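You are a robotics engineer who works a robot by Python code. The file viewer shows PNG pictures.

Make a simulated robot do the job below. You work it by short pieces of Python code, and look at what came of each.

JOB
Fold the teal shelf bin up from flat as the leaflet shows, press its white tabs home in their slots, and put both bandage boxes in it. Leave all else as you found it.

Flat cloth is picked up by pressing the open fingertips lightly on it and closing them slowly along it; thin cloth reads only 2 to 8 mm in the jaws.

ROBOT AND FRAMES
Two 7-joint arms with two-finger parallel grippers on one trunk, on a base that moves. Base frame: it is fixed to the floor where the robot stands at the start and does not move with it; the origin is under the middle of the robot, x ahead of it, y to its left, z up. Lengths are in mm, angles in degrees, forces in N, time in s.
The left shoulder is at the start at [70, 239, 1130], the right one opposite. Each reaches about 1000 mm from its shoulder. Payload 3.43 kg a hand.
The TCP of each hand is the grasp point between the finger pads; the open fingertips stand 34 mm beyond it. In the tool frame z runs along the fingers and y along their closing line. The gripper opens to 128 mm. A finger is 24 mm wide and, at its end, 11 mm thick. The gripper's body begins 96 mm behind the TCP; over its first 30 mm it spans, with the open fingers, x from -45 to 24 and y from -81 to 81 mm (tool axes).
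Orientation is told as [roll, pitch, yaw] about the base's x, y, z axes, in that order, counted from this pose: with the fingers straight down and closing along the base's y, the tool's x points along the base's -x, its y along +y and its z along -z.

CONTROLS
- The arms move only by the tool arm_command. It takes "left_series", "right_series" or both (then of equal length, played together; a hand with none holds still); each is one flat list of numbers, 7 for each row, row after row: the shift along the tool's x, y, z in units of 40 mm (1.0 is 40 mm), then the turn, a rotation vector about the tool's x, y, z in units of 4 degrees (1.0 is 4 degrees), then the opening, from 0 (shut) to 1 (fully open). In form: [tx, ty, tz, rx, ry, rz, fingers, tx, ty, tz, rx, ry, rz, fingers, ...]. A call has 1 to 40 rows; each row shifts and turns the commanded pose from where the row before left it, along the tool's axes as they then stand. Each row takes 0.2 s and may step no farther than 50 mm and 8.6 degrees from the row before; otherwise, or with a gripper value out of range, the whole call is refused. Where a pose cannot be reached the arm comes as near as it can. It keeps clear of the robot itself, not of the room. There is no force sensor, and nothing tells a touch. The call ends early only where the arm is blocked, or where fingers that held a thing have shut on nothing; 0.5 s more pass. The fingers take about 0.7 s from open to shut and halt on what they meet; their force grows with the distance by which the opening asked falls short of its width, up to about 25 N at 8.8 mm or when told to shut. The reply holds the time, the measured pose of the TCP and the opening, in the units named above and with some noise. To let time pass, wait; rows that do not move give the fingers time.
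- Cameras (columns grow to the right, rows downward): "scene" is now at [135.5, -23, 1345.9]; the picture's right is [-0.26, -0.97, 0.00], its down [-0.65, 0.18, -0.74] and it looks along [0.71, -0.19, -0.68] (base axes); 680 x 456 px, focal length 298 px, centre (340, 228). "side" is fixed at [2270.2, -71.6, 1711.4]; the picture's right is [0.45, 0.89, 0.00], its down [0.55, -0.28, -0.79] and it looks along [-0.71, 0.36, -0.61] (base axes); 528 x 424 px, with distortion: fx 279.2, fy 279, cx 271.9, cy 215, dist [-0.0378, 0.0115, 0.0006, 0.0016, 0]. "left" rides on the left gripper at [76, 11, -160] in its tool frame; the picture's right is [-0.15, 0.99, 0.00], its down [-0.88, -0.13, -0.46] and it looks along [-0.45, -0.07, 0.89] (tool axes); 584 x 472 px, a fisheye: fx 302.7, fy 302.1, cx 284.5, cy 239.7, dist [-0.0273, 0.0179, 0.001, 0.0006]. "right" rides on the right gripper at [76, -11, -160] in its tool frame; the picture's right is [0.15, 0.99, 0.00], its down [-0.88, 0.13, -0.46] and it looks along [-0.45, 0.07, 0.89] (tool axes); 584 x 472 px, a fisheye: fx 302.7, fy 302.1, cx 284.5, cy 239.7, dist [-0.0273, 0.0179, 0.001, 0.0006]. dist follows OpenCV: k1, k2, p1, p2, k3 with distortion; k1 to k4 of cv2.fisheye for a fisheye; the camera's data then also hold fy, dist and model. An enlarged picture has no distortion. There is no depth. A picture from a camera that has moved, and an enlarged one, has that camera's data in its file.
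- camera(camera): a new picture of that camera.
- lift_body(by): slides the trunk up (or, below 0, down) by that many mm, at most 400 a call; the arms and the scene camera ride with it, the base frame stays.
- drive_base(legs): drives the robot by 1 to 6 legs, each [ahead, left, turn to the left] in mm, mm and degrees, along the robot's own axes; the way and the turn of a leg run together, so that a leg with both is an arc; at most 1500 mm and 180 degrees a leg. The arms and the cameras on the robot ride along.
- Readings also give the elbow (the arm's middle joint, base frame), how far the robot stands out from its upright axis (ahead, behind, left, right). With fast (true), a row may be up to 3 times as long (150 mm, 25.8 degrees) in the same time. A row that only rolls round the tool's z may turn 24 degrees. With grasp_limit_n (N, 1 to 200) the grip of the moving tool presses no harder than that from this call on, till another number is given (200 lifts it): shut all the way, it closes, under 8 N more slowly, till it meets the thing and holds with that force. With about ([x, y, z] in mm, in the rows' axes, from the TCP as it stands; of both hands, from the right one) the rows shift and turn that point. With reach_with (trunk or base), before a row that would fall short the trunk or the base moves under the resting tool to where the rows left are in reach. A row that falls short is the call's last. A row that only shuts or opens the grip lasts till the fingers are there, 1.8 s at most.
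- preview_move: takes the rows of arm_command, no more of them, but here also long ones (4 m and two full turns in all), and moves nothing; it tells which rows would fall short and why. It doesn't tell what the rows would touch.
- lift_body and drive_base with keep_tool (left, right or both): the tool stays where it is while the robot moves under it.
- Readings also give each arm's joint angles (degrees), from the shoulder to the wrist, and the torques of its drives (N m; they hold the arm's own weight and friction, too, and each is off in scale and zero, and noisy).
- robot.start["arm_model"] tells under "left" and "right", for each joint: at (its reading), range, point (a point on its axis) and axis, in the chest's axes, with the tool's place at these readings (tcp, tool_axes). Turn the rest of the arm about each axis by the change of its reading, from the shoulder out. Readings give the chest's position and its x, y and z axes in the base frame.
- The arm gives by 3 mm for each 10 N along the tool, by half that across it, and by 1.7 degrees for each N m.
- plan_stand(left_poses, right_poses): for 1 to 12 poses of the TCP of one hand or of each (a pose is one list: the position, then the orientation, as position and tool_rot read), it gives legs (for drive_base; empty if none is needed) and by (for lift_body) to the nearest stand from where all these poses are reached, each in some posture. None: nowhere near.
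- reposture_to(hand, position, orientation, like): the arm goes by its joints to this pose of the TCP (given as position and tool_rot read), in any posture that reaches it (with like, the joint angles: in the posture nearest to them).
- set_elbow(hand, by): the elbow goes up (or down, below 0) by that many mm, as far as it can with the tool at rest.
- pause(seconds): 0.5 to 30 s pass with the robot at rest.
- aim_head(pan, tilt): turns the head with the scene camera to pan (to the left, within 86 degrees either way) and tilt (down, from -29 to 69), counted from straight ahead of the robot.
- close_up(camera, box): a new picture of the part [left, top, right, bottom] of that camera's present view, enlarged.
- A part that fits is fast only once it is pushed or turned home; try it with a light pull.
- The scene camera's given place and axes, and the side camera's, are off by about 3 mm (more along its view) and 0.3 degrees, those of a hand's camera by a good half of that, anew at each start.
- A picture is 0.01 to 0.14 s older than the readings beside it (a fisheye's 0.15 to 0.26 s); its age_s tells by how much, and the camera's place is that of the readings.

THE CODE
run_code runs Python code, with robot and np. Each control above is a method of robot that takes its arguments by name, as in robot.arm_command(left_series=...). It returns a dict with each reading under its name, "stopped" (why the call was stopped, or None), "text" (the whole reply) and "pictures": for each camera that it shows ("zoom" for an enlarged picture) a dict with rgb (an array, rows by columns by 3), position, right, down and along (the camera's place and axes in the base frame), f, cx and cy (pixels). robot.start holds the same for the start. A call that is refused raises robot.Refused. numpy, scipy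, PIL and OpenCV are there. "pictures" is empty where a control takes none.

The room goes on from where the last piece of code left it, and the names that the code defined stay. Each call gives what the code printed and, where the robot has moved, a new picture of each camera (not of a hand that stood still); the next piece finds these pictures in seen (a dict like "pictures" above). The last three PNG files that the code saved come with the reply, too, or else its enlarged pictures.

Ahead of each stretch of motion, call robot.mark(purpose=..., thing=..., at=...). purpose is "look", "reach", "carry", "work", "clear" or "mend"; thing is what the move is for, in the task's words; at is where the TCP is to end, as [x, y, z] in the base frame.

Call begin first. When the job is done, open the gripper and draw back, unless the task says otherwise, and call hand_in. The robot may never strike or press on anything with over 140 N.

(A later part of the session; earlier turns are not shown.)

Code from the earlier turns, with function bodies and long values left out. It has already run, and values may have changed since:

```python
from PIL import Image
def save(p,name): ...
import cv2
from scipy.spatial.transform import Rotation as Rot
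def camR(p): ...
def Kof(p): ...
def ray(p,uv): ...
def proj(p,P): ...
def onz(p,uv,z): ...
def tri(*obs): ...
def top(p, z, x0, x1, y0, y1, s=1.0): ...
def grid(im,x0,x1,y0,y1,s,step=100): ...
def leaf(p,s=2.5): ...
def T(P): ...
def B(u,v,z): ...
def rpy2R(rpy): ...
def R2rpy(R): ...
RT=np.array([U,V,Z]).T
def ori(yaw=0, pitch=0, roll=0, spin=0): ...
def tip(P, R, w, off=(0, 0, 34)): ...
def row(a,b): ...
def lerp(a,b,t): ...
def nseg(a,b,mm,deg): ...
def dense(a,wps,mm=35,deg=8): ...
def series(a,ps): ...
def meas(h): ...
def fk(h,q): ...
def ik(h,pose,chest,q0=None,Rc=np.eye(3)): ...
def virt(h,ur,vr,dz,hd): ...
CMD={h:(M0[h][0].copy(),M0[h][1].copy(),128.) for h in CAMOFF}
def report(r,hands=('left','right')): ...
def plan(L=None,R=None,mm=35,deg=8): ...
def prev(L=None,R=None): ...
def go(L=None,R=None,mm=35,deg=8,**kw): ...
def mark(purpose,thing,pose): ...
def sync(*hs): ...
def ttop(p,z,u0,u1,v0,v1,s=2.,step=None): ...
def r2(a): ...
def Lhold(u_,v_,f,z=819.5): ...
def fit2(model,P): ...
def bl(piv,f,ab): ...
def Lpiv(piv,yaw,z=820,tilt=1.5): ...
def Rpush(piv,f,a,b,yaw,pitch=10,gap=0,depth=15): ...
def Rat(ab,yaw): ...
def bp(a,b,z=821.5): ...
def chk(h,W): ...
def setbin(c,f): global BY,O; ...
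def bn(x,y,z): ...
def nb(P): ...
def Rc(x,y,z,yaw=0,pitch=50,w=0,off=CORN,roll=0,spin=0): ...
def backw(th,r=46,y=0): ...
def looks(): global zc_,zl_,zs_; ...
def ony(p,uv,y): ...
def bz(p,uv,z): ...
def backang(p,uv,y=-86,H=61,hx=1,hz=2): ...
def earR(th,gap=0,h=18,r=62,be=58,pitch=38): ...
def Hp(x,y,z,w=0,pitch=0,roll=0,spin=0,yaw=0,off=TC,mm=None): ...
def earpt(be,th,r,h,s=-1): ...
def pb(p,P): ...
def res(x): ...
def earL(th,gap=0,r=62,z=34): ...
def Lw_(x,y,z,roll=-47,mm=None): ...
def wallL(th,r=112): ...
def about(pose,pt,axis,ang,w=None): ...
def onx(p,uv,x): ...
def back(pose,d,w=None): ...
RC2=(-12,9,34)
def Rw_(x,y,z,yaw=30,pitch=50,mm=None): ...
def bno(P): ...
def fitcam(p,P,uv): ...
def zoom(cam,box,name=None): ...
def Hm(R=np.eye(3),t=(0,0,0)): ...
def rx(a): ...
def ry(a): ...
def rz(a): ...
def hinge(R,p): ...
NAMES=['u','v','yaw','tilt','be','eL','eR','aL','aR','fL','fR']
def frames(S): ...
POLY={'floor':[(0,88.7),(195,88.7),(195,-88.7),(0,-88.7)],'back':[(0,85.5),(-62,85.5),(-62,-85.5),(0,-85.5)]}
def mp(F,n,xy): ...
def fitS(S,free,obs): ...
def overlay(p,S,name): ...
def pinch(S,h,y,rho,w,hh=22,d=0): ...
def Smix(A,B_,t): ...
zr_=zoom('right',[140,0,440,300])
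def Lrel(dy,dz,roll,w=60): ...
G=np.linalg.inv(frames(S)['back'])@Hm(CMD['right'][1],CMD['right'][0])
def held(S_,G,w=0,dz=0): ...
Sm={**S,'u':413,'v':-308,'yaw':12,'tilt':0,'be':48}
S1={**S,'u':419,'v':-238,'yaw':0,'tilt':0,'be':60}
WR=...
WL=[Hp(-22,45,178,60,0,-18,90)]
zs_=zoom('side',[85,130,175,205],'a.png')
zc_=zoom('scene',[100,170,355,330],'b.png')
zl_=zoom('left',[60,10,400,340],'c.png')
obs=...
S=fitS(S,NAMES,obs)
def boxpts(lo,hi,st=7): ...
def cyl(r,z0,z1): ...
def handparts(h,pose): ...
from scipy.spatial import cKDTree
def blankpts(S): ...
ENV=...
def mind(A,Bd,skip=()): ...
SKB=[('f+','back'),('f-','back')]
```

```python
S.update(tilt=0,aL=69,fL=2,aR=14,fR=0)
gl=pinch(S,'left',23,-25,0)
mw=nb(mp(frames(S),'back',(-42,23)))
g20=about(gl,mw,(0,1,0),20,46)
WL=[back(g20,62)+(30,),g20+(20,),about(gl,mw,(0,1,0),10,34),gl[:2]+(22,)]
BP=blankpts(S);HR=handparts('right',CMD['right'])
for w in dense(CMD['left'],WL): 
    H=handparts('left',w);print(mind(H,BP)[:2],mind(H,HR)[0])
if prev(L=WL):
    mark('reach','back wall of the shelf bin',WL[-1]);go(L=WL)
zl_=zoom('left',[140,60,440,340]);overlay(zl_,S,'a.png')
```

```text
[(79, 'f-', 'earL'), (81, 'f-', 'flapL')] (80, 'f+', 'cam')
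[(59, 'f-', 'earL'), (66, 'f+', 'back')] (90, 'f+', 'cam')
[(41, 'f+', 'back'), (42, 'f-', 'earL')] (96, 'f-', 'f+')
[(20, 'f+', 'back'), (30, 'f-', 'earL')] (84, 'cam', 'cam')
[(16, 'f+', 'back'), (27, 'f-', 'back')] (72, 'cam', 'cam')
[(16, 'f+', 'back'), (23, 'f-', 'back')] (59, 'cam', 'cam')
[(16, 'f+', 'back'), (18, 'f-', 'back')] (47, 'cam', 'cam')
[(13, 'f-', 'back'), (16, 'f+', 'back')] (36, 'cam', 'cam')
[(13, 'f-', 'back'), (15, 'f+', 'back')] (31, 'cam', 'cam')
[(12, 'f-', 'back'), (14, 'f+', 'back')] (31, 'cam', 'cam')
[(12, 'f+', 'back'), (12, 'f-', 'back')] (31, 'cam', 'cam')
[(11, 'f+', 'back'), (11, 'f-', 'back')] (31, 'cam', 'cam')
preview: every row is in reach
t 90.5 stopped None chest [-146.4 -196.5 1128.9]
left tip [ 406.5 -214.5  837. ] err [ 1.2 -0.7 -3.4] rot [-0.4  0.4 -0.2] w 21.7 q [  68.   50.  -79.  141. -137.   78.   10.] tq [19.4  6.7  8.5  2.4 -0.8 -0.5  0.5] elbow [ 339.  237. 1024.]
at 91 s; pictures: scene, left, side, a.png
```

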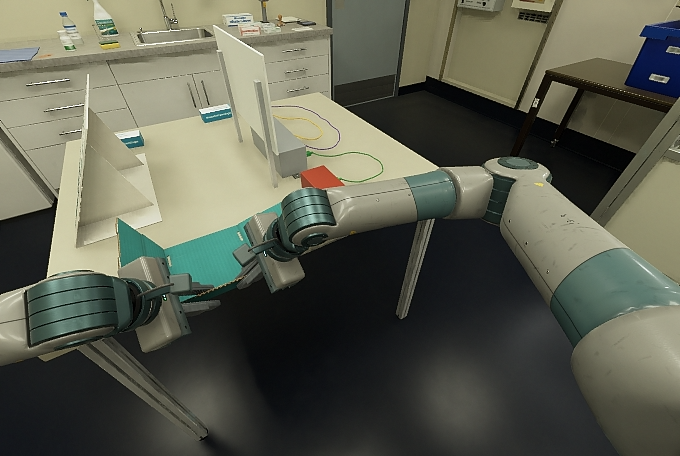

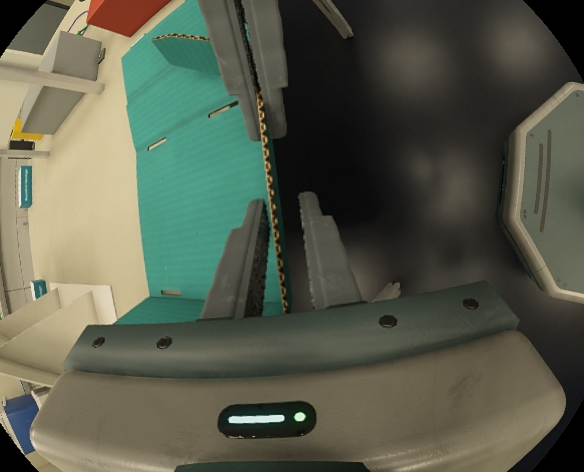

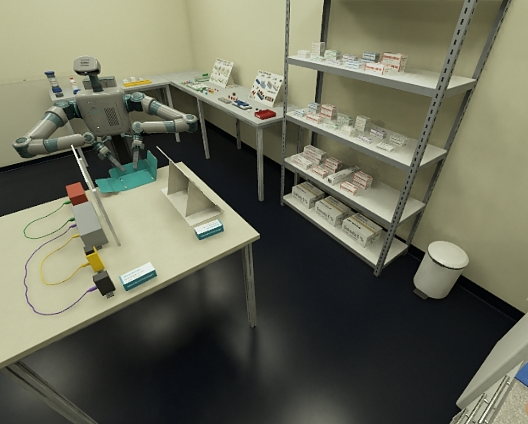

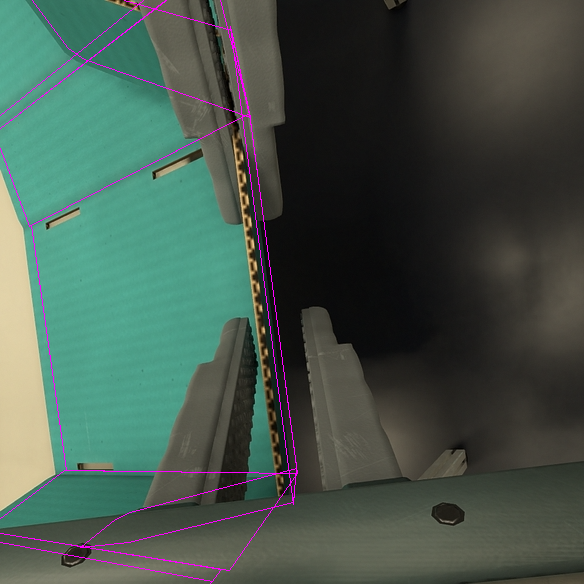

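```python
g=about(gl,mw,(0,1,0),1.0,0);g=(g[0]-3.3*g[1][:,1],g[1],0)
go(L=[g[:2]+(16,),g])
sync('right');RL=CMD['right']
WRa=[back(RL,0,24),back(RL,3,24),back(RL,32,24),back(RL,64,24)]
WRb=[Hp(-66,-100,66,0,36,12,-62),Rw_(-54,-145,26,15,45),Rw_(-28,-158,-10,pitch=48),Rw_(-4,-149,-17,pitch=48,mm=20),Rw_(19,-137,-18,pitch=48,mm=20)]
HL=handparts('left',CMD['left'])
for w in dense(WRa[-1],WRb): 
    H=handparts('right',w);print(mind(H,BP)[:2],mind(H,HL)[0],mind(H,ENV)[0])
if prev(R=WRa+WRb):
    mark('reach','right side wall of the shelf bin',WRb[-1]);go(R=WRa+WRb,mm=33)
zl_=zoom('left',[90,0,400,300]);overlay(zl_,S,'a.png');zs_=zoom('side',[85,130,175,205]);overlay(zs_,S,'b.png')
```

```text
t 91.3 stopped None chest [-146.3 -196.6 1128.8]
left tip [ 407.8 -214.8  839.5] err [-0.4 -0.9 -2.4] rot [-0.5  0.  -0.3] w 2.4 q [  68.   50.  -79.  140. -136.   77.    9.] tq [18.6  6.5  9.5  3.  -0.2 -1.5  0.4] elbow [ 336.  236. 1027.]
[(17, 'f+', 'back'), (19, 'f+', 'earR')] (69, 'cam', 'cam') (217, 'body', 'red')
[(21, 'f+', 'back'), (23, 'f+', 'earR')] (64, 'cam', 'cam') (224, 'f+', 'red')
[(27, 'f+', 'back'), (28, 'f+', 'earR')] (66, 'cam', 'cam') (222, 'f+', 'red')
[(34, 'f+', 'back'), (36, 'f+', 'earR')] (77, 'cam', 'cam') (221, 'f+', 'red')
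[(34, 'f+', 'back'), (35, 'f+', 'earR')] (77, 'body', 'cam') (217, 'f+', 'red')
[(35, 'f+', 'back'), (36, 'f+', 'earR')] (76, 'body', 'cam') (212, 'f-', 'red')
[(37, 'f+', 'back'), (38, 'f+', 'earR')] (76, 'body', 'cam') (207, 'f-', 'red')
[(40, 'f+', 'back'), (40, 'f+', 'earR')] (78, 'body', 'cam') (201, 'f-', 'red')
[(43, 'f+', 'back'), (43, 'f+', 'earR')] (83, 'body', 'cam') (196, 'f-', 'red')
[(46, 'f+', 'back'), (47, 'f+', 'earR')] (91, 'body', 'cam') (192, 'f-', 'red')
[(50, 'f+', 'back'), (50, 'f+', 'earR')] (100, 'body', 'cam') (188, 'f-', 'red')
[(54, 'f+', 'back'), (54, 'f+', 'earR')] (106, 'body', 'cam') (184, 'f-', 'red')
[(54, 'f-', 'wallR'), (55, 'f+', 'wallR')] (111, 'body', 'cam') (180, 'f-', 'red')
[(53, 'f+', 'wallR'), (53, 'f-', 'wallR')] (118, 'body', 'cam') (177, 'f-', 'red')
[(52, 'f-', 'wallR'), (53, 'f+', 'wallR')] (128, 'body', 'cam') (174, 'f-', 'red')
[(39, 'f+', 'wallR'), (39, 'f-', 'wallR')] (156, 'body', 'cam') (159, 'f-', 'red')
[(39, 'f+', 'wallR'), (39, 'f-', 'flapR')] (172, 'f+', 'f+') (136, 'body', 'red')
[(33, 'f+', 'wallR'), (33, 'f-', 'flapR')] (168, 'f+', 'f+') (125, 'body', 'red')
[(27, 'f+', 'wallR'), (27, 'f-', 'flapR')] (165, 'f+', 'f+') (114, 'body', 'red')
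[(18, 'f-', 'flapR'), (19, 'f+', 'wallR')] (160, 'f+', 'f+') (104, 'body', 'red')
[(10, 'f-', 'flapR'), (11, 'f+', 'wallR')] (157, 'f+', 'f+') (95, 'body', 'red')
preview: every row is in reach
t 97.1 stopped None chest [-145.4 -196.3 1131.8]
right tip [ 436.5 -385.9  792.9] err [ 3.3 -0.5 -0. ] rot [ 0.3 -0.2 -0.4] w 0.0 q [  83.   38. -109.  122. -153.   43. -113.] tq [22.9  0.3 11.1  2.8 -0.5 -0.4 -0.1] elbow [ 121. -775. 1081.]
at 97 s; pictures: scene, right, left, side, a.png, b.png
```

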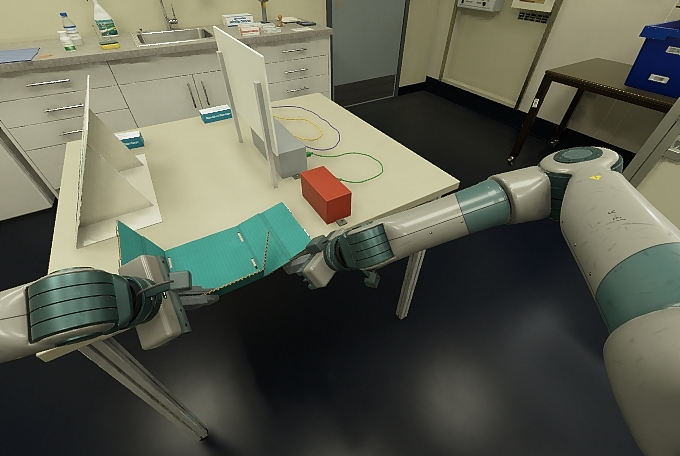

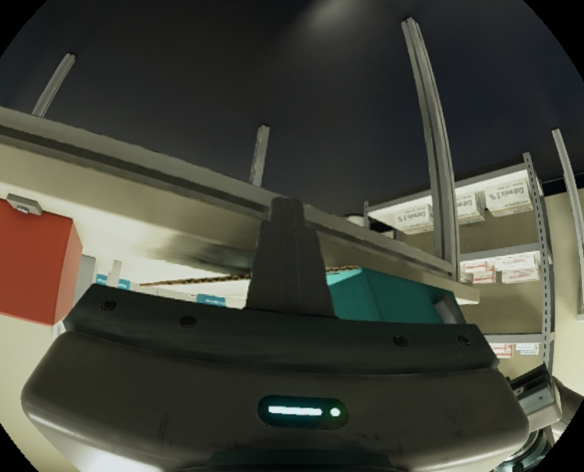

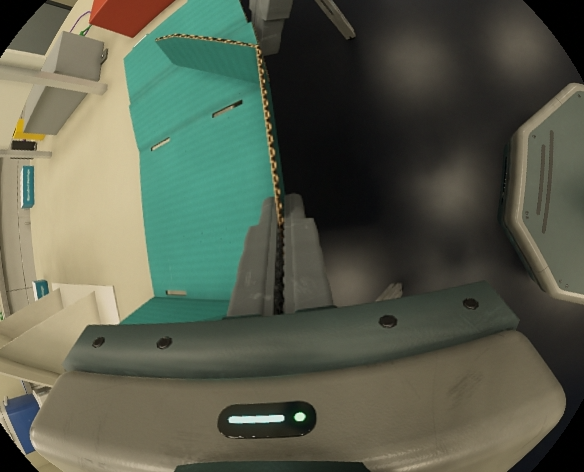

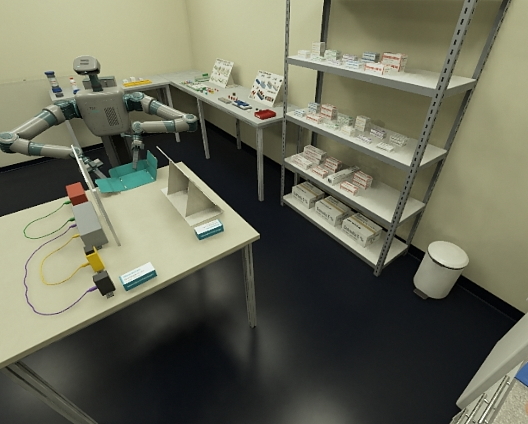

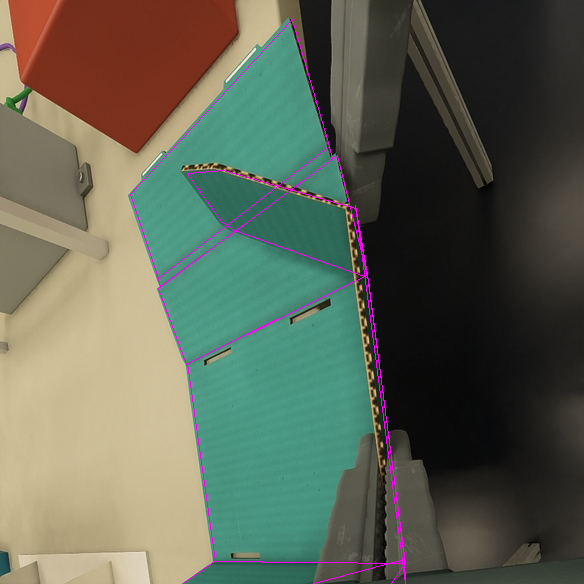

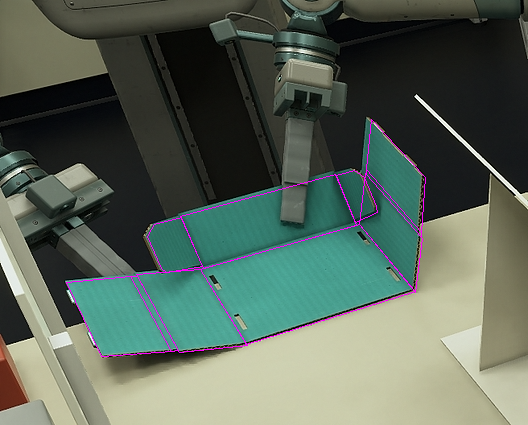

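```python
def wallR(th,r=48):
    t=np.radians(th);return Rw_(23+0.22*th,-(88.7+r*np.cos(t)+2*np.sin(t)),1.5+r*np.sin(t)-2*np.cos(t),pitch=48)
WR=[Rw_(20,-137,-4,pitch=48),Rw_(23,-137,9,pitch=48)]+[wallR(t) for t in (26,38,50,62,74,86)]
LLEAN=CMD['left']
WL=[about(LLEAN,(0,0,1.5),(0,1,0),a) for a in (5,10,15,20,24,28)]
print(Rot.from_matrix(WL[-1][1]@ori(0,0,-25,90).T).as_rotvec(degrees=True),nb(WL[-1][0]))
if prev(L=[LLEAN]*7+WL,R=WR):
    mark('work','right side wall of the shelf bin',WR[-1]);go(L=[LLEAN]*7+WL,R=WR+[WR[-1]]*5,mm=20)
S.update(be=90,aR=86,eR=88,eL=87)
zl_=zoom('left',[60,0,400,330],'a.png');zs_=zoom('side',[100,140,170,200],'b.png');zc_=zoom('scene',[100,180,320,328],'c.png')
```

```text
[ 0.  -0.2  0.1] [ 2.4 37.4 54.3]
preview: every row is in reach
t 100.2 stopped None chest [-143.4 -196.9 1130.9]
left tip [ 419.5 -212.8  840.6] err [ 0.7  1.3 -2.8] rot [-0.9  0.1  0.3] w 2.4 q [ 73.  51. -75. 120. -96.  71.  -6.] tq [22.1  4.8  9.3  1.8  0.4 -0.9  0.4] elbow [ 343.  233. 1051.]
right tip [ 458.2 -342.5  858.4] err [ 2.   0.  -1.7] rot [ 0.1 -0.1 -0.5] w 0.0 q [  92.   32. -107.  122. -144.   47. -112.] tq [24.6 -1.1 12.7  2.2 -0.7 -1.  -0.1] elbow [ 158. -745. 1131.]
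at 100 s; pictures: scene, right, left, side, a.png, b.png, c.png
```

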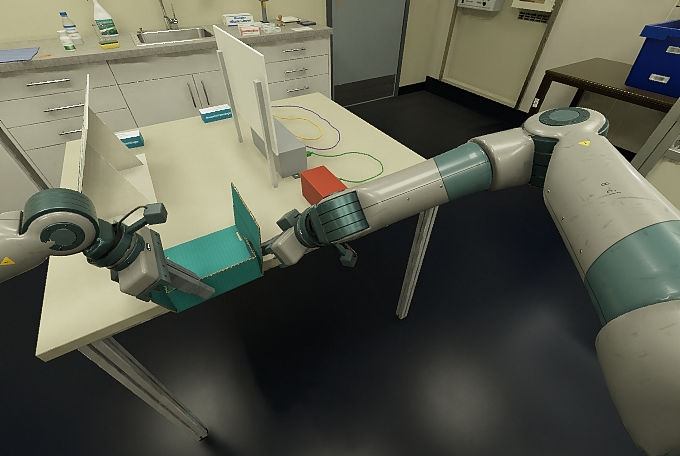

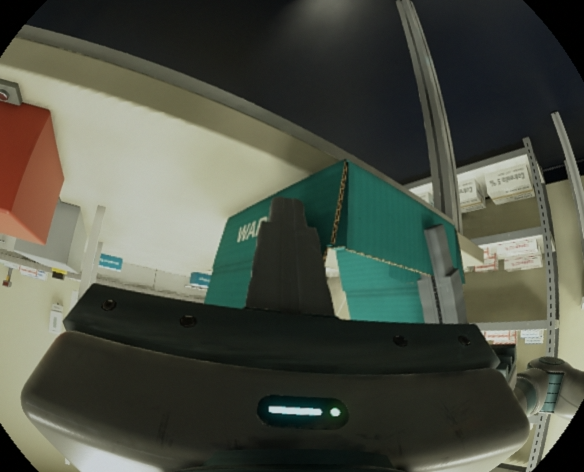

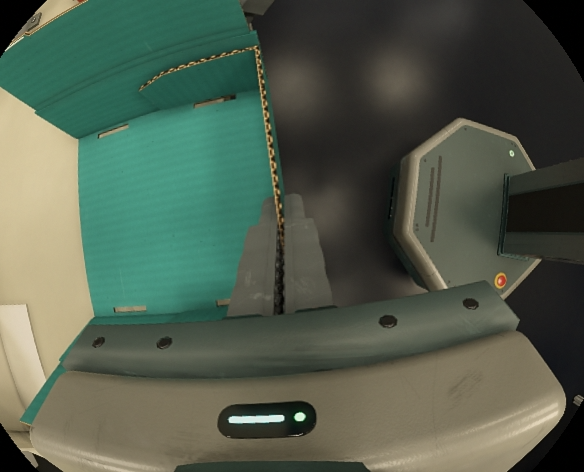

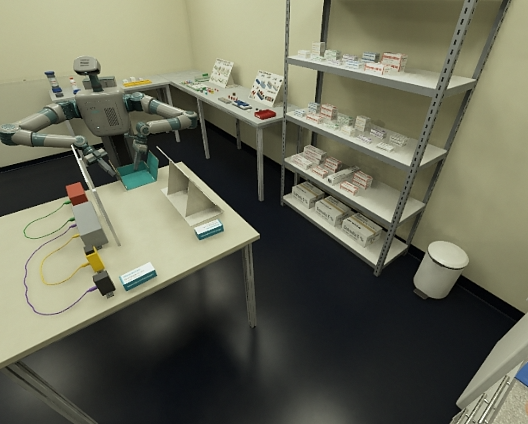

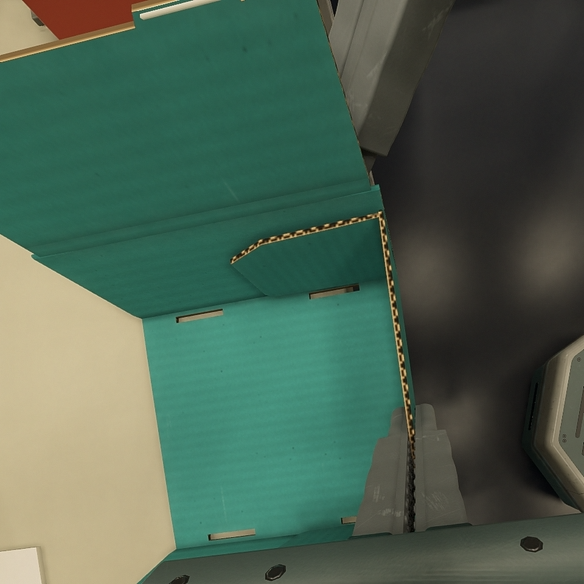

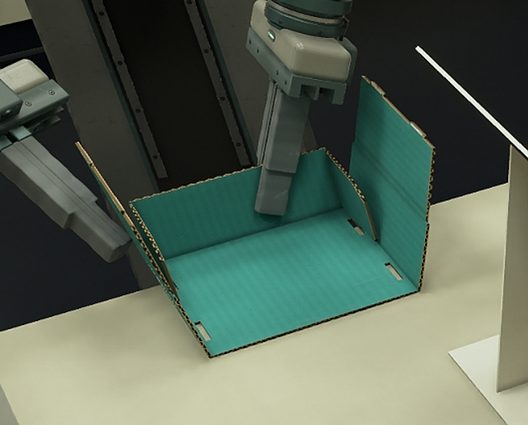

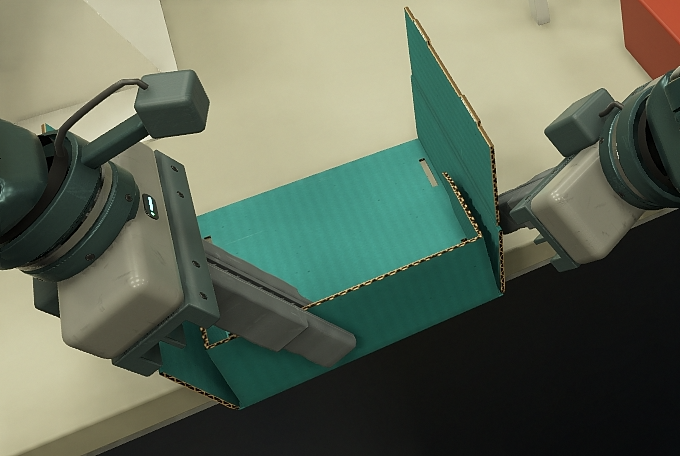

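```python
obs=[(zc_,'flapR',(7,-220),(493,147)),(zc_,'flapR',(189,-220),(406,8)),(zc_,'back',(-62,-85.5),(480,236)),(zc_,'back',(-62,85.5),(207,347)),(zc_,'earR',(-43,-178),(444,174)),(zc_,'floor',(0,88.7),(240,407)),(zc_,'floor',(0,-88.7),(502,293)),(zc_,'floor',(195,-88.7),(417,139)),
(zs_,'floor',(195,88.7),(419,291)),(zs_,'floor',(195,-88.7),(210,356)),(zs_,'flapL',(189,220),(433,148)),(zs_,'flapL',(7,220),(362,76)),(zs_,'flapR',(189,-220),(126,214)),(zs_,'flapR',(7,-220),(78,142)),(zs_,'back',(-62,-85.5),(131,202)),(zs_,'back',(-62,85.5),(326,149)),
(zl_,'floor',(195,88.7),(175,549)),(zl_,'floor',(195,-88.7),(142,317)),(zl_,'back',(-62,-85.5),(382,213)),(zl_,'wallR',(197,-152.4),(32,256)),(zl_,'wallR',(0,-152.4),(379,185)),(zl_,'earR',(-43,-178),(232,262)),(zl_,'floor',(29,-82.4),(359,287)),(zl_,'floor',(168.3,-82.4),(176,320)),(zl_,'floor',(168.3,82.4),(208,537))]
S=fitS(S,[n for n in NAMES if n!='eL'],obs)
O=np.array([S['u'],S['v'],819.7]);BY=S['yaw']
overlay(zl_,S,'a.png')
p,R=meas('right');print(nb(p+R@RC2),nb(CMD['right'][0]+CMD['right'][1]@RC2))
print(proj(zs_,np.array([p+R@x for x in ([-12,11,34],[-12,-11,34],[12,-11,34])])@RT.T),proj(zl_,np.array([p+R@x for x in ([-12,11,34],[-12,16,-8],[12,16,-8])])@RT.T))
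```

```text
{'u': 418.4, 'v': -234.2, 'yaw': 0.7, 'tilt': 0.3, 'be': 90.7, 'eL': 87.0, 'eR': 89.0, 'aL': 63.6, 'aR': 82.5, 'fL': 13.0, 'fR': -2.7} [ 5.2  3.5  1.4  2.9  0.6  3.4  1.4  2.   1.5  1.8  0.4  0.4 11.7  2.7
  1.4  0.4  1.7  1.3  2.6  1.3  1.3  4.8  0.8  1.8  1.3]
[ 41.1 -97.   47.6] [ 38.8 -96.8  49.2]
[[136.6 239.8]
 [116.1 251.3]
 [109.9 265.6]] [[317.5 227.3]
 [352.7 153.4]
 [385.1 164.4]]
at 100 s; pictures: a.png
```

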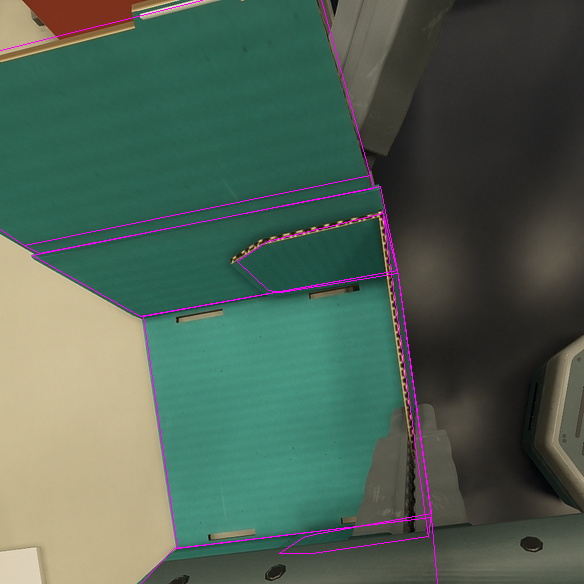

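```python
S.update(tilt=0)
def Fp(s,y,z,w,roll,x=100,pitch=0,yaw=0,mm=None):
    # s=-1: right wall with the right hand, s=+1: left wall with the left hand; y is the distance from the bin's middle line; point = inner fingertip's middle
    return Hp(x,s*y,z,w,pitch,-s*roll,0,yaw,off=(0,-s*(w/2+5.5),34),mm=mm)
def flap(s,psi,w,roll,r=42,x=100,pitch=0):
    a=np.radians(psi);P=np.array([88.7,65.2])+6.3*np.array([-np.sin(a/2),np.cos(a/2)])+r*np.array([-np.sin(a),np.cos(a)])
    n=np.array([np.cos(a),np.sin(a)]);cl=np.array([np.cos(np.radians(roll)),-np.sin(np.radians(roll))])
    P=P+n*(1.2+5*abs(n@cl));return Fp(s,P[0],P[1],w,roll,x,pitch)
WR1=[Fp(-1,118,54,0,8,56,36,22),Fp(-1,133,76,0,19,78,18,11),Fp(-1,138,98,0,30),Fp(-1,118,107,0,30),Fp(-1,96,111,8,30)]
WR2=[flap(-1,p_,w,ro) for p_,w,ro in ((20,18,30),(38,30,30),(56,42,29),(72,52,28),(88,58,26),(102,58,24))]
HL=handparts('left',CMD['left'])
for w in WR1+WR2:
    H=handparts('right',w);print(nb(w[0]+w[1]@[0,w[2]/2+5.5,34]),nb(w[0]+w[1]@[0,-w[2]/2,34]),mind(H,HL)[0],mind(H,ENV)[0])
if prev(R=WR1+WR2):
    mark('work','right flap of the shelf bin',WR2[-1]);go(R=WR1+WR2,mm=20)
def looksR():
    global zl_,zs_,zr_
    zl_=zoom('left',[40,0,320,260],'a.png');zs_=zoom('side',[100,140,170,200],'b.png');zr_=zoom('right',[170,90,430,340],'c.png')
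looksR()
```

```text
[  56. -118.   54.] [  58.  -123.    53.2] (109, 'body', 'cam') (97, 'body', 'red')
[  78. -133.   76.] [  79.  -138.1   74.2] (124, 'body', 'cam') (90, 'body', 'red')
[ 100. -138.   98.] [ 100.  -142.8   95.2] (161, 'body', 'cam') (90, 'body', 'red')
[ 100. -118.  107.] [ 100.  -122.8  104.2] (144, 'body', 'cam') (104, 'body', 'red')
[100. -96. 111.] [ 100.  -107.7  104.2] (128, 'body', 'cam') (106, 'body', 'board')
[100.  -77.4 112.4] [100.  -97.7 100.6] (116, 'body', 'cam') (106, 'body', 'board')
[100.  -63.2 106.1] [100.  -94.   88.4] (108, 'body', 'cam') (106, 'body', 'board')
[100.  -51.8  95.6] [100.  -93.4  72.6] (101, 'body', 'cam') (106, 'body', 'board')
[100.  -45.7  85.2] [100.  -96.5  58.2] (99, 'body', 'cam') (106, 'body', 'board')
[100.  -42.5  74.4] [100.  -99.5  46.6] (96, 'f+', 'f-') (107, 'body', 'board')
[100.  -41.9  64.5] [100.  -99.9  38.7] (95, 'f+', 'f-') (109, 'body', 'board')
preview: every row is in reach
t 104.2 stopped None chest [-143.7 -195.5 1131. ]
right tip [ 522.8 -304.2  873.1] err [3.4 1.9 2.8] rot [ 0.5 -0.1 -0.5] w 58.4 q [  96.   11. -104.   70.  -60.   65. -145.] tq [28.4  0.7  9.6 -0.2  0.   0.1 -0. ] elbow [ 248. -613. 1174.]
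at 104 s; pictures: scene, right, side, a.png, b.png, c.png
```

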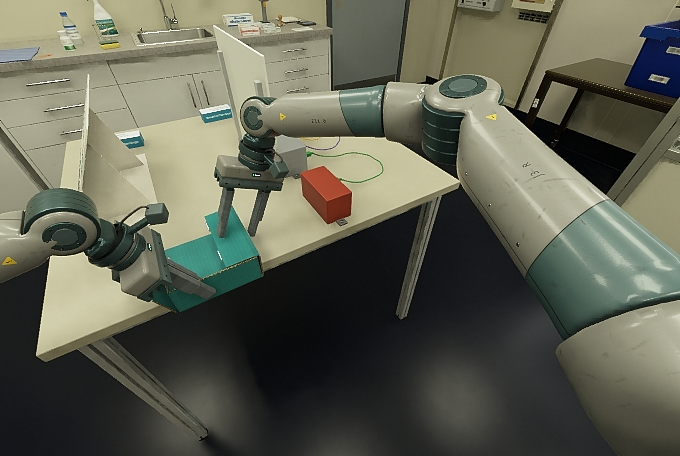

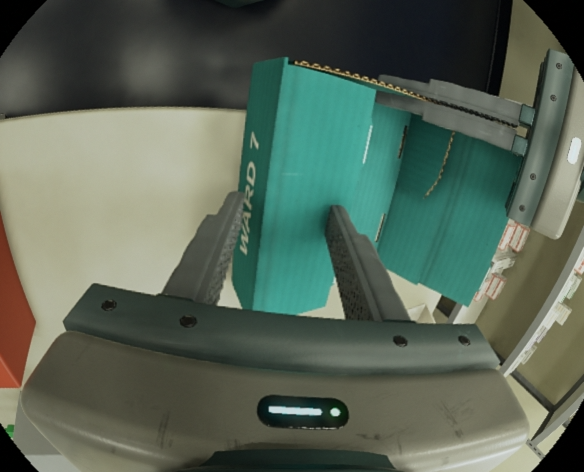

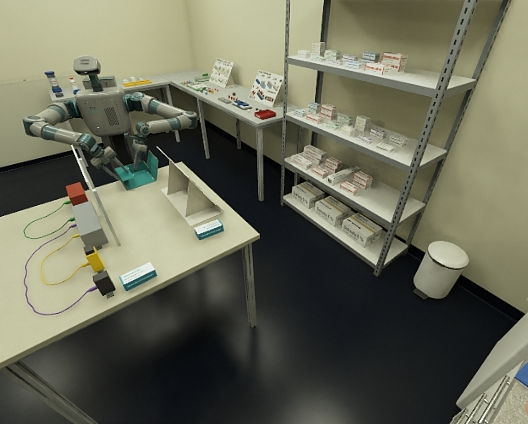

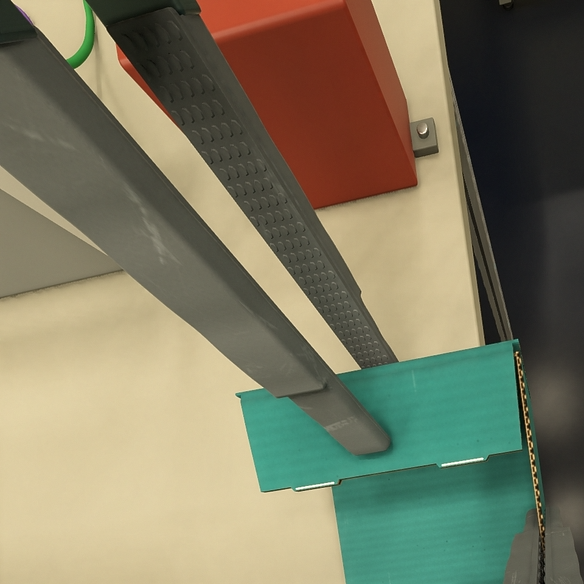

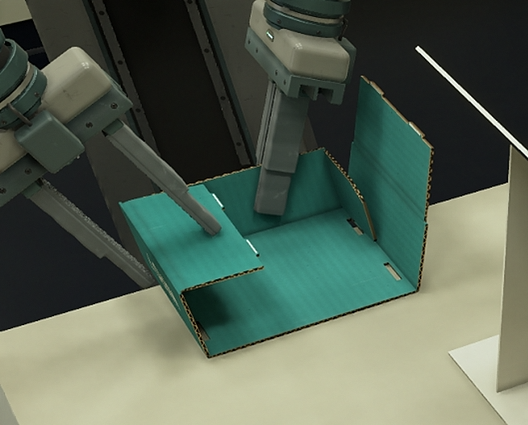

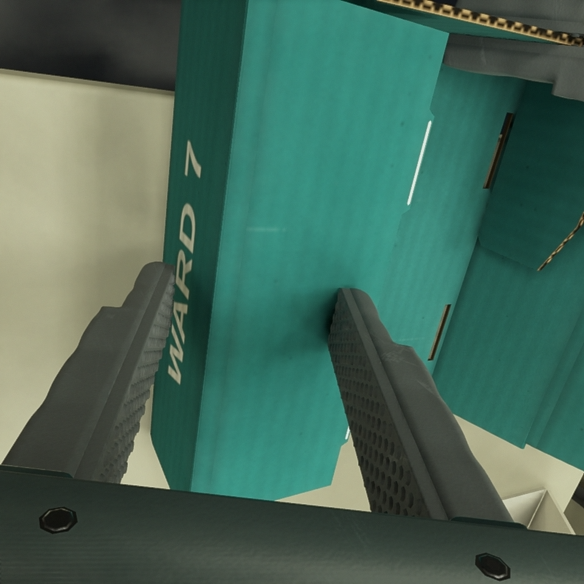

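```python
S.update(fR=100)
obs=[(zs_,'flapR',(189,-220),(263,268)),(zs_,'flapR',(7,-220),(203,184)),(zs_,'wallR',(197,-152.4),(180,292)),(zs_,'wallR',(0,-152.4),(121,203)),
(zl_,'flapR',(189,-220),(261,491)),(zl_,'flapR',(7,-220),(521,448)),(zl_,'wallR',(197,-152.4),(236,394)),(zl_,'wallR',(0,-152.4),(518,341))]
S=fitS(S,['aR','fR'],obs)
p,R=meas('right');print(np.linalg.inv(frames(S)['flapR'])@np.r_[p+R@[0,29,34],1],nb(p+R@[0,29,34]),nb(T(tri((zs_,(213,237)),(zl_,(356,457)))[0])))
WR=[flap(-1,p_,w,ro,r=41) for p_,w,ro in ((113,54,20),(124,48,15),(135,41,11),(146,34,7),(157,27,3))]
for w in WR:
    H=handparts('right',w);print(nb(w[0]+w[1]@[0,w[2]/2,34]),nb(w[0]+w[1]@[0,-w[2]/2,34]),mind(H,HL)[0])
if prev(R=WR):
    mark('work','right flap of the shelf bin',WR[-1]);go(R=WR,mm=12)
looksR()
```

```text
{'u': 418.4, 'v': -234.2, 'yaw': 0.7, 'tilt': 0.0, 'be': 90.7, 'eL': 87.0, 'eR': 89.0, 'aL': 63.6, 'aR': 87.2, 'fL': 13.0, 'fR': 97.1} [1.9 1.2 3.2 1.1 2.2 2.1 1.8 0.9]
[ 103.8 -201.4    1.     1. ] [103.8 -44.8  65.3] [117.3 -41.4  66. ]
[100.  -49.1  55. ] [100.  -99.8  36.6] (91, 'body', 'cam')
[100.  -51.7  47.9] [100.  -98.   35.5] (83, 'body', 'cam')
[100.  -55.5  41.3] [100.  -95.8  33.5] (77, 'body', 'cam')
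[100.  -60.5  35.5] [100.  -94.3  31.4] (73, 'body', 'cam')
[100.  -66.6  30.7] [100.  -93.5  29.3] (65, 'body', 'body')
preview: every row is in reach
time: 106.3
left_position: [448.7, -122.0, 872.2]
left_tool_rot: [0.1, 26.0, 100.6]
left_width: 2.4
left_joint angles: [73.0, 50.5, -75.2, 120.1, -96.1, 70.8, -6.0]
left_joint torques: [23.31, 5.7, 10.73, 1.76, -0.21, -0.93, 0.24]
left_elbow: [300.8, 291.5, 1050.6]
right_position: [568.4, -216.5, 888.7]
right_tool_rot: [3.2, 0.2, 10.5]
right_width: 26.3
right_joint angles: [101.6, 0.4, -112.5, 66.8, -67.5, 72.3, -136.0]
right_joint torques: [28.52, 0.62, 10.08, -0.93, 0.35, -0.04, 0.04]
right_elbow: [356.8, -480.8, 1203.8]
right joints allow a turn about the tool's z of: [320.0, -30.0]
trunk travel left (down, up): [-612.0, 328.0]
robot x, y, heading: [-113.1, -218.1, -6.2]
stands out: [736.0, 299.0, 628.0, 307.0]
chest position: [-107.0, -217.3, 1130.8]
chest axes: [[0.9944, -0.1056, -0.0044], [0.1056, 0.9944, -0.0015], [0.0046, 0.0011, 1.0]]
head pan, tilt: [-15.2, 42.4]
stopped in row 5 (right hand): the held thing left the tool; the commanded pose is now the measured one
t 106.3 stopped stopped in row 5 (right hand): the held thing left the tool; the commanded pose is now the measured one chest [-143.4 -195.2 1130.8]
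right tip [ 523.1 -312.3  853.1] err [3.7 0.6 3.4] rot [ 0.3  0.  -0.4] w 26.3 q [ 102.    0. -112.   67.  -68.   72. -136.] tq [28.5  0.6 10.1 -0.9  0.3 -0.   0. ] elbow [ 267. -536. 1204.]
at 106 s; pictures: scene, right, side, a.png, b.png, c.png
```

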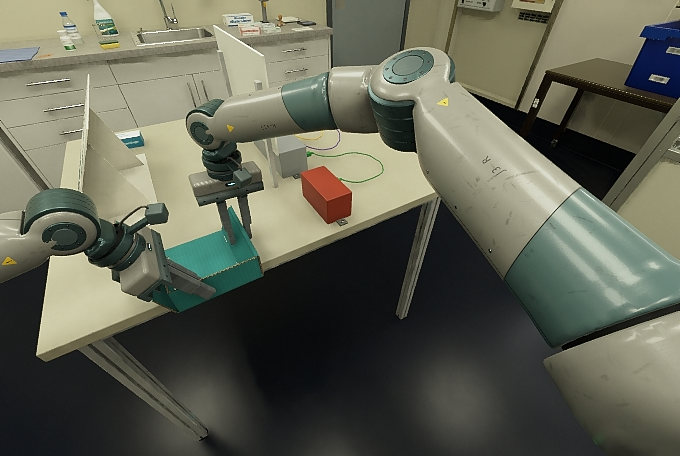

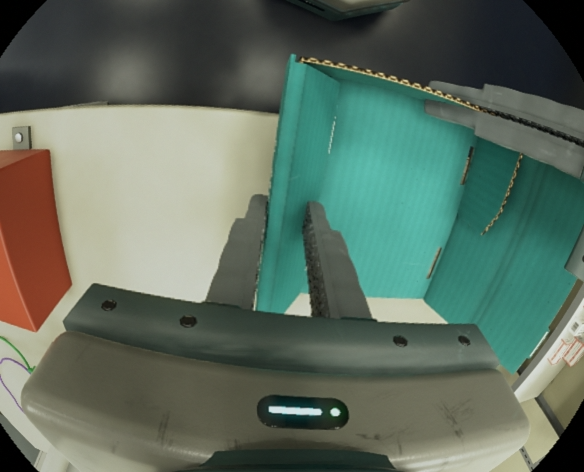

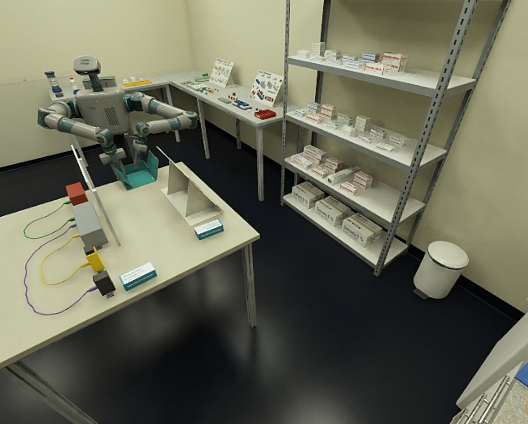

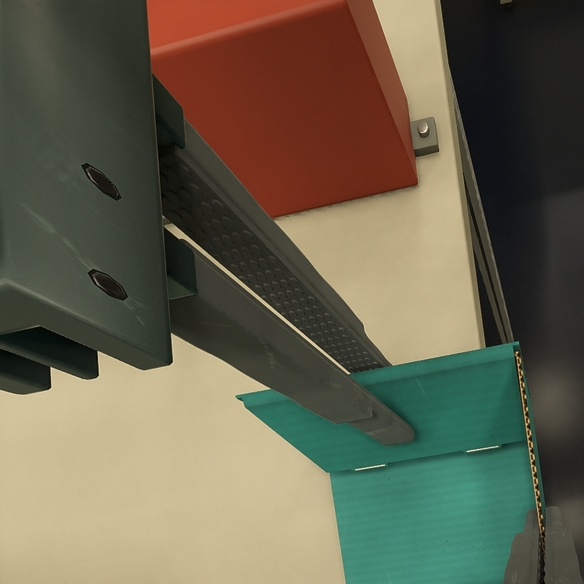

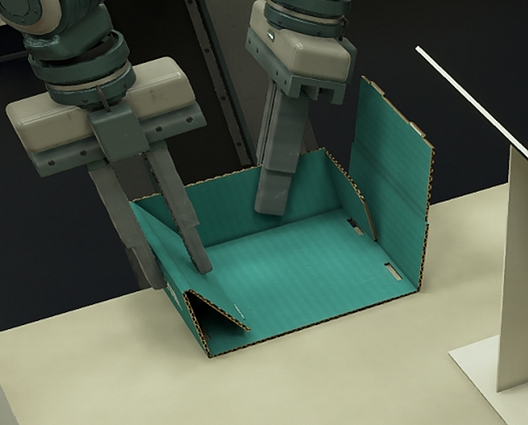

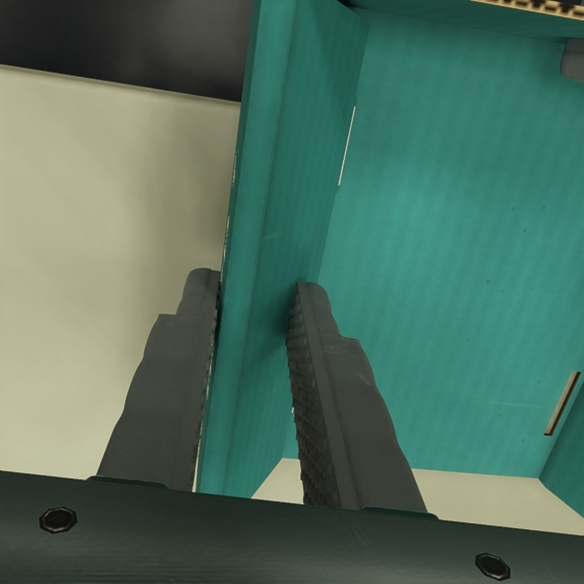

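```python
sync('right');print(nb(CMD['right'][0]+34*CMD['right'][1][:,2]))
WR=[Hp(103,-81.5,27,21,0,1.5),Hp(103,-83.5,22,15,0,0.5),Hp(103,-85.5,20,12),Hp(103,-85.5,20,0)]
mark('work','white tabs of the right flap',WR[-1]);go(R=WR,mm=12)
looksR()
```

```text
[103.8 -79.3  33.4]
t 107.3 stopped None chest [-145.8 -195.1 1132.5]
right tip [ 522.4 -314.   852.8] err [-0.2  4.  13.1] rot [ 1.  -0.3 -0. ] w 18.7 q [ 102.   -0. -113.   66.  -68.   73. -136.] tq [15.   0.8  1.8  0.6 -0.6  0.6 -0.1] elbow [ 269. -529. 1207.]
at 107 s; pictures: scene, right, side, a.png, b.png, c.png
```

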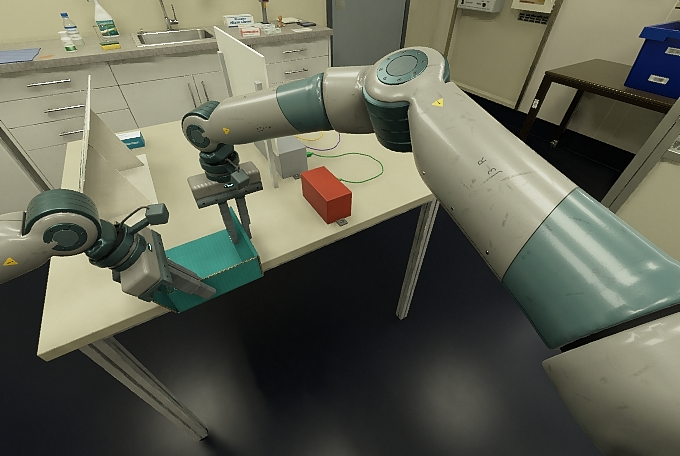

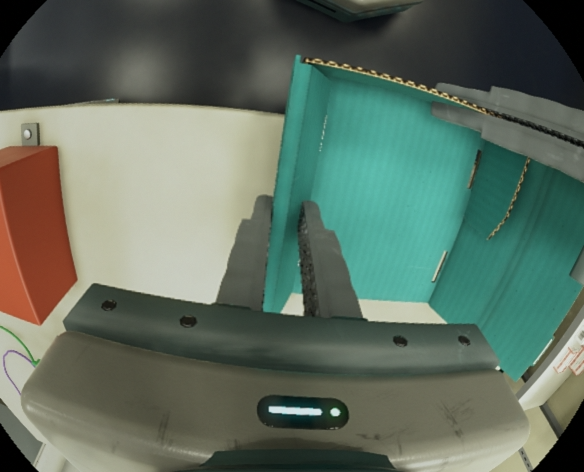

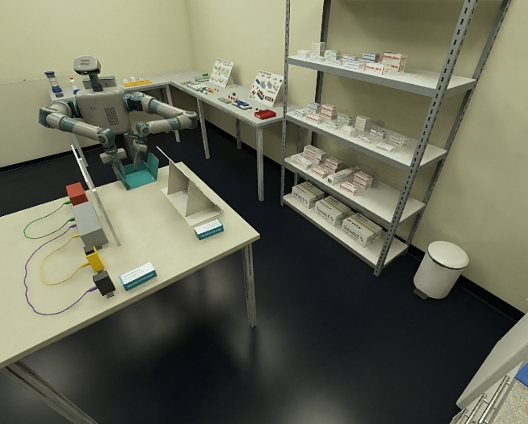

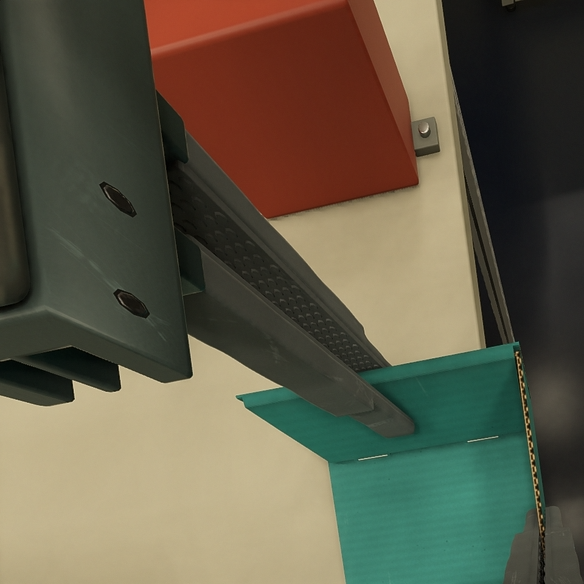

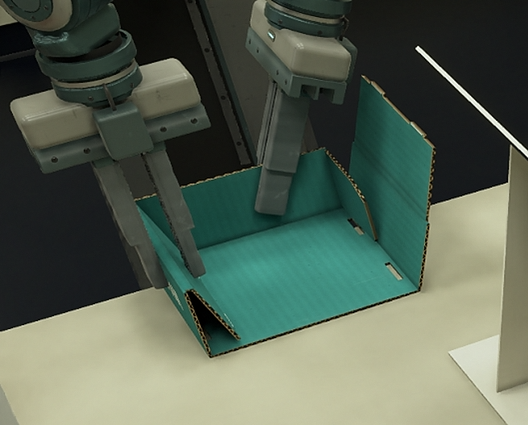

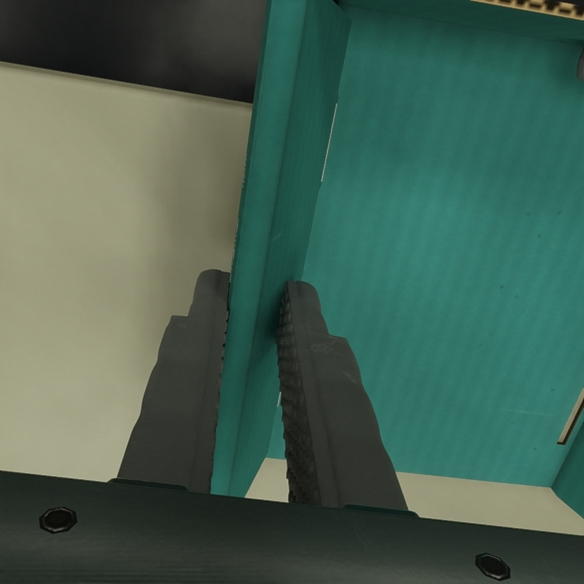

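```python
WR=[Hp(103,-85,27,0),Hp(103,-85,31.5,0),Hp(103,-85,31.5,0)]
go(R=WR,mm=12)
looksR()
```

```text
t 108.2 stopped None chest [-143.6 -195.6 1130.1]
right tip [ 522.6 -315.8  853.5] err [0.2 1.6 2.2] rot [ 1.  -0.1 -0.2] w 18.7 q [ 102.   -0. -113.   67.  -69.   73. -135.] tq [29.1  2.6  8.  -2.6 -0.7  0.8 -0.2] elbow [ 267. -530. 1205.]
at 108 s; pictures: scene, side, a.png, b.png, c.png
```

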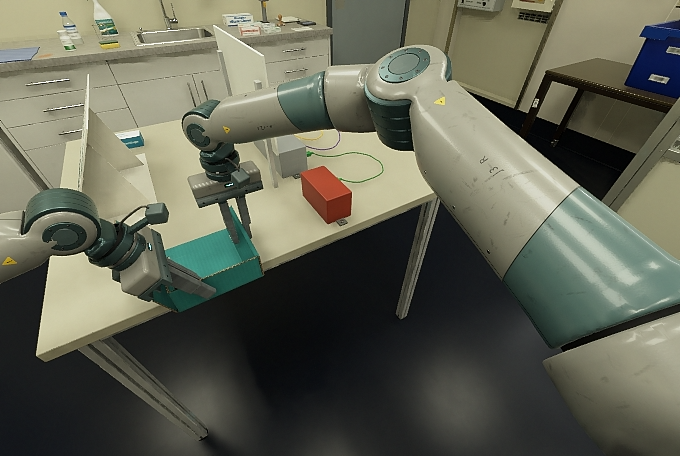

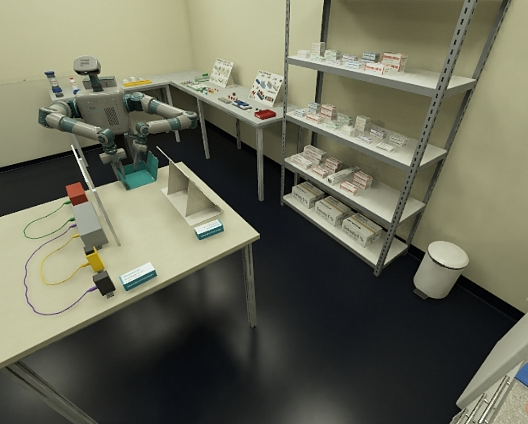

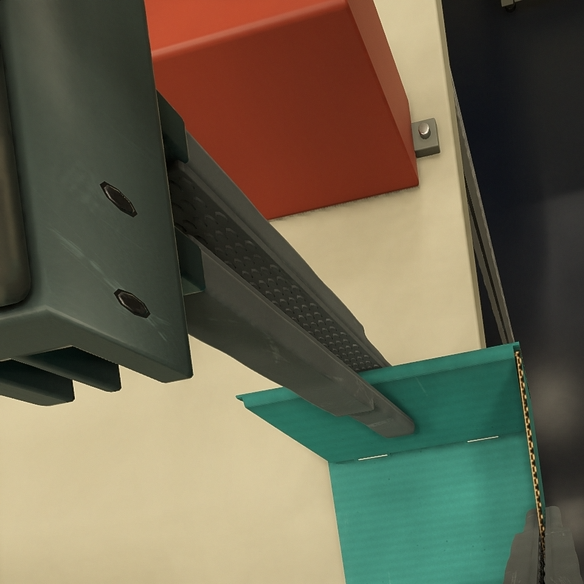

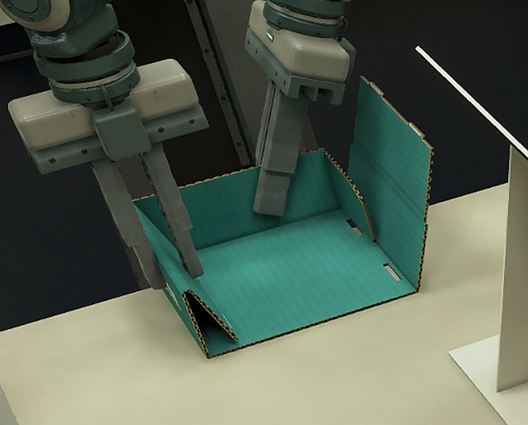

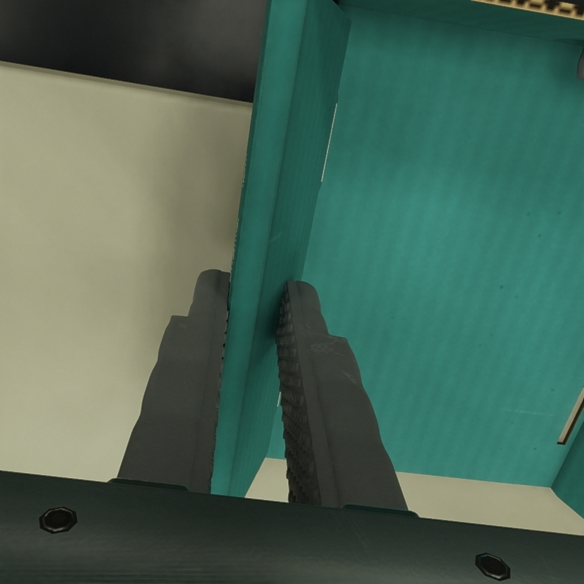

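```python
za=zoom('side',[118,170,140,192]);a=np.asarray(za['rgb']).astype('uint8');print(za['f'])
uv=proj(za,RT@bn(190,-78,33))[0].astype(int);Image.fromarray(a[uv[1]-55:uv[1]+55,uv[0]-60:uv[0]+60]).resize((840,770),Image.BICUBIC).save('a.png')
zb=zoom('left',[60,70,160,170],'b.png');zc=zoom('right',[270,60,370,160],'c.png')
obs=[(zs_,'flapR',(189,-220),(236,340)),(zs_,'wallR',(197,-152.4),(183,293)),(zl_,'flapR',(189,-220),(336,462)),(zl_,'wallR',(197,-152.4),(237,396)),(zl_,'wallR',(0,-152.4),(518,343))]
S.update(fR=160);S=fitS(S,['aR','fR'],obs)
```

```text
4159.9
{'u': 418.4, 'v': -234.2, 'yaw': 0.7, 'tilt': 0.0, 'be': 90.7, 'eL': 87.0, 'eR': 89.0, 'aL': 63.6, 'aR': 87.3, 'fL': 13.0, 'fR': 163.1} [1.6 1.4 7.1 1.4 0.3]
at 108 s; pictures: a.png, b.png, c.png
```

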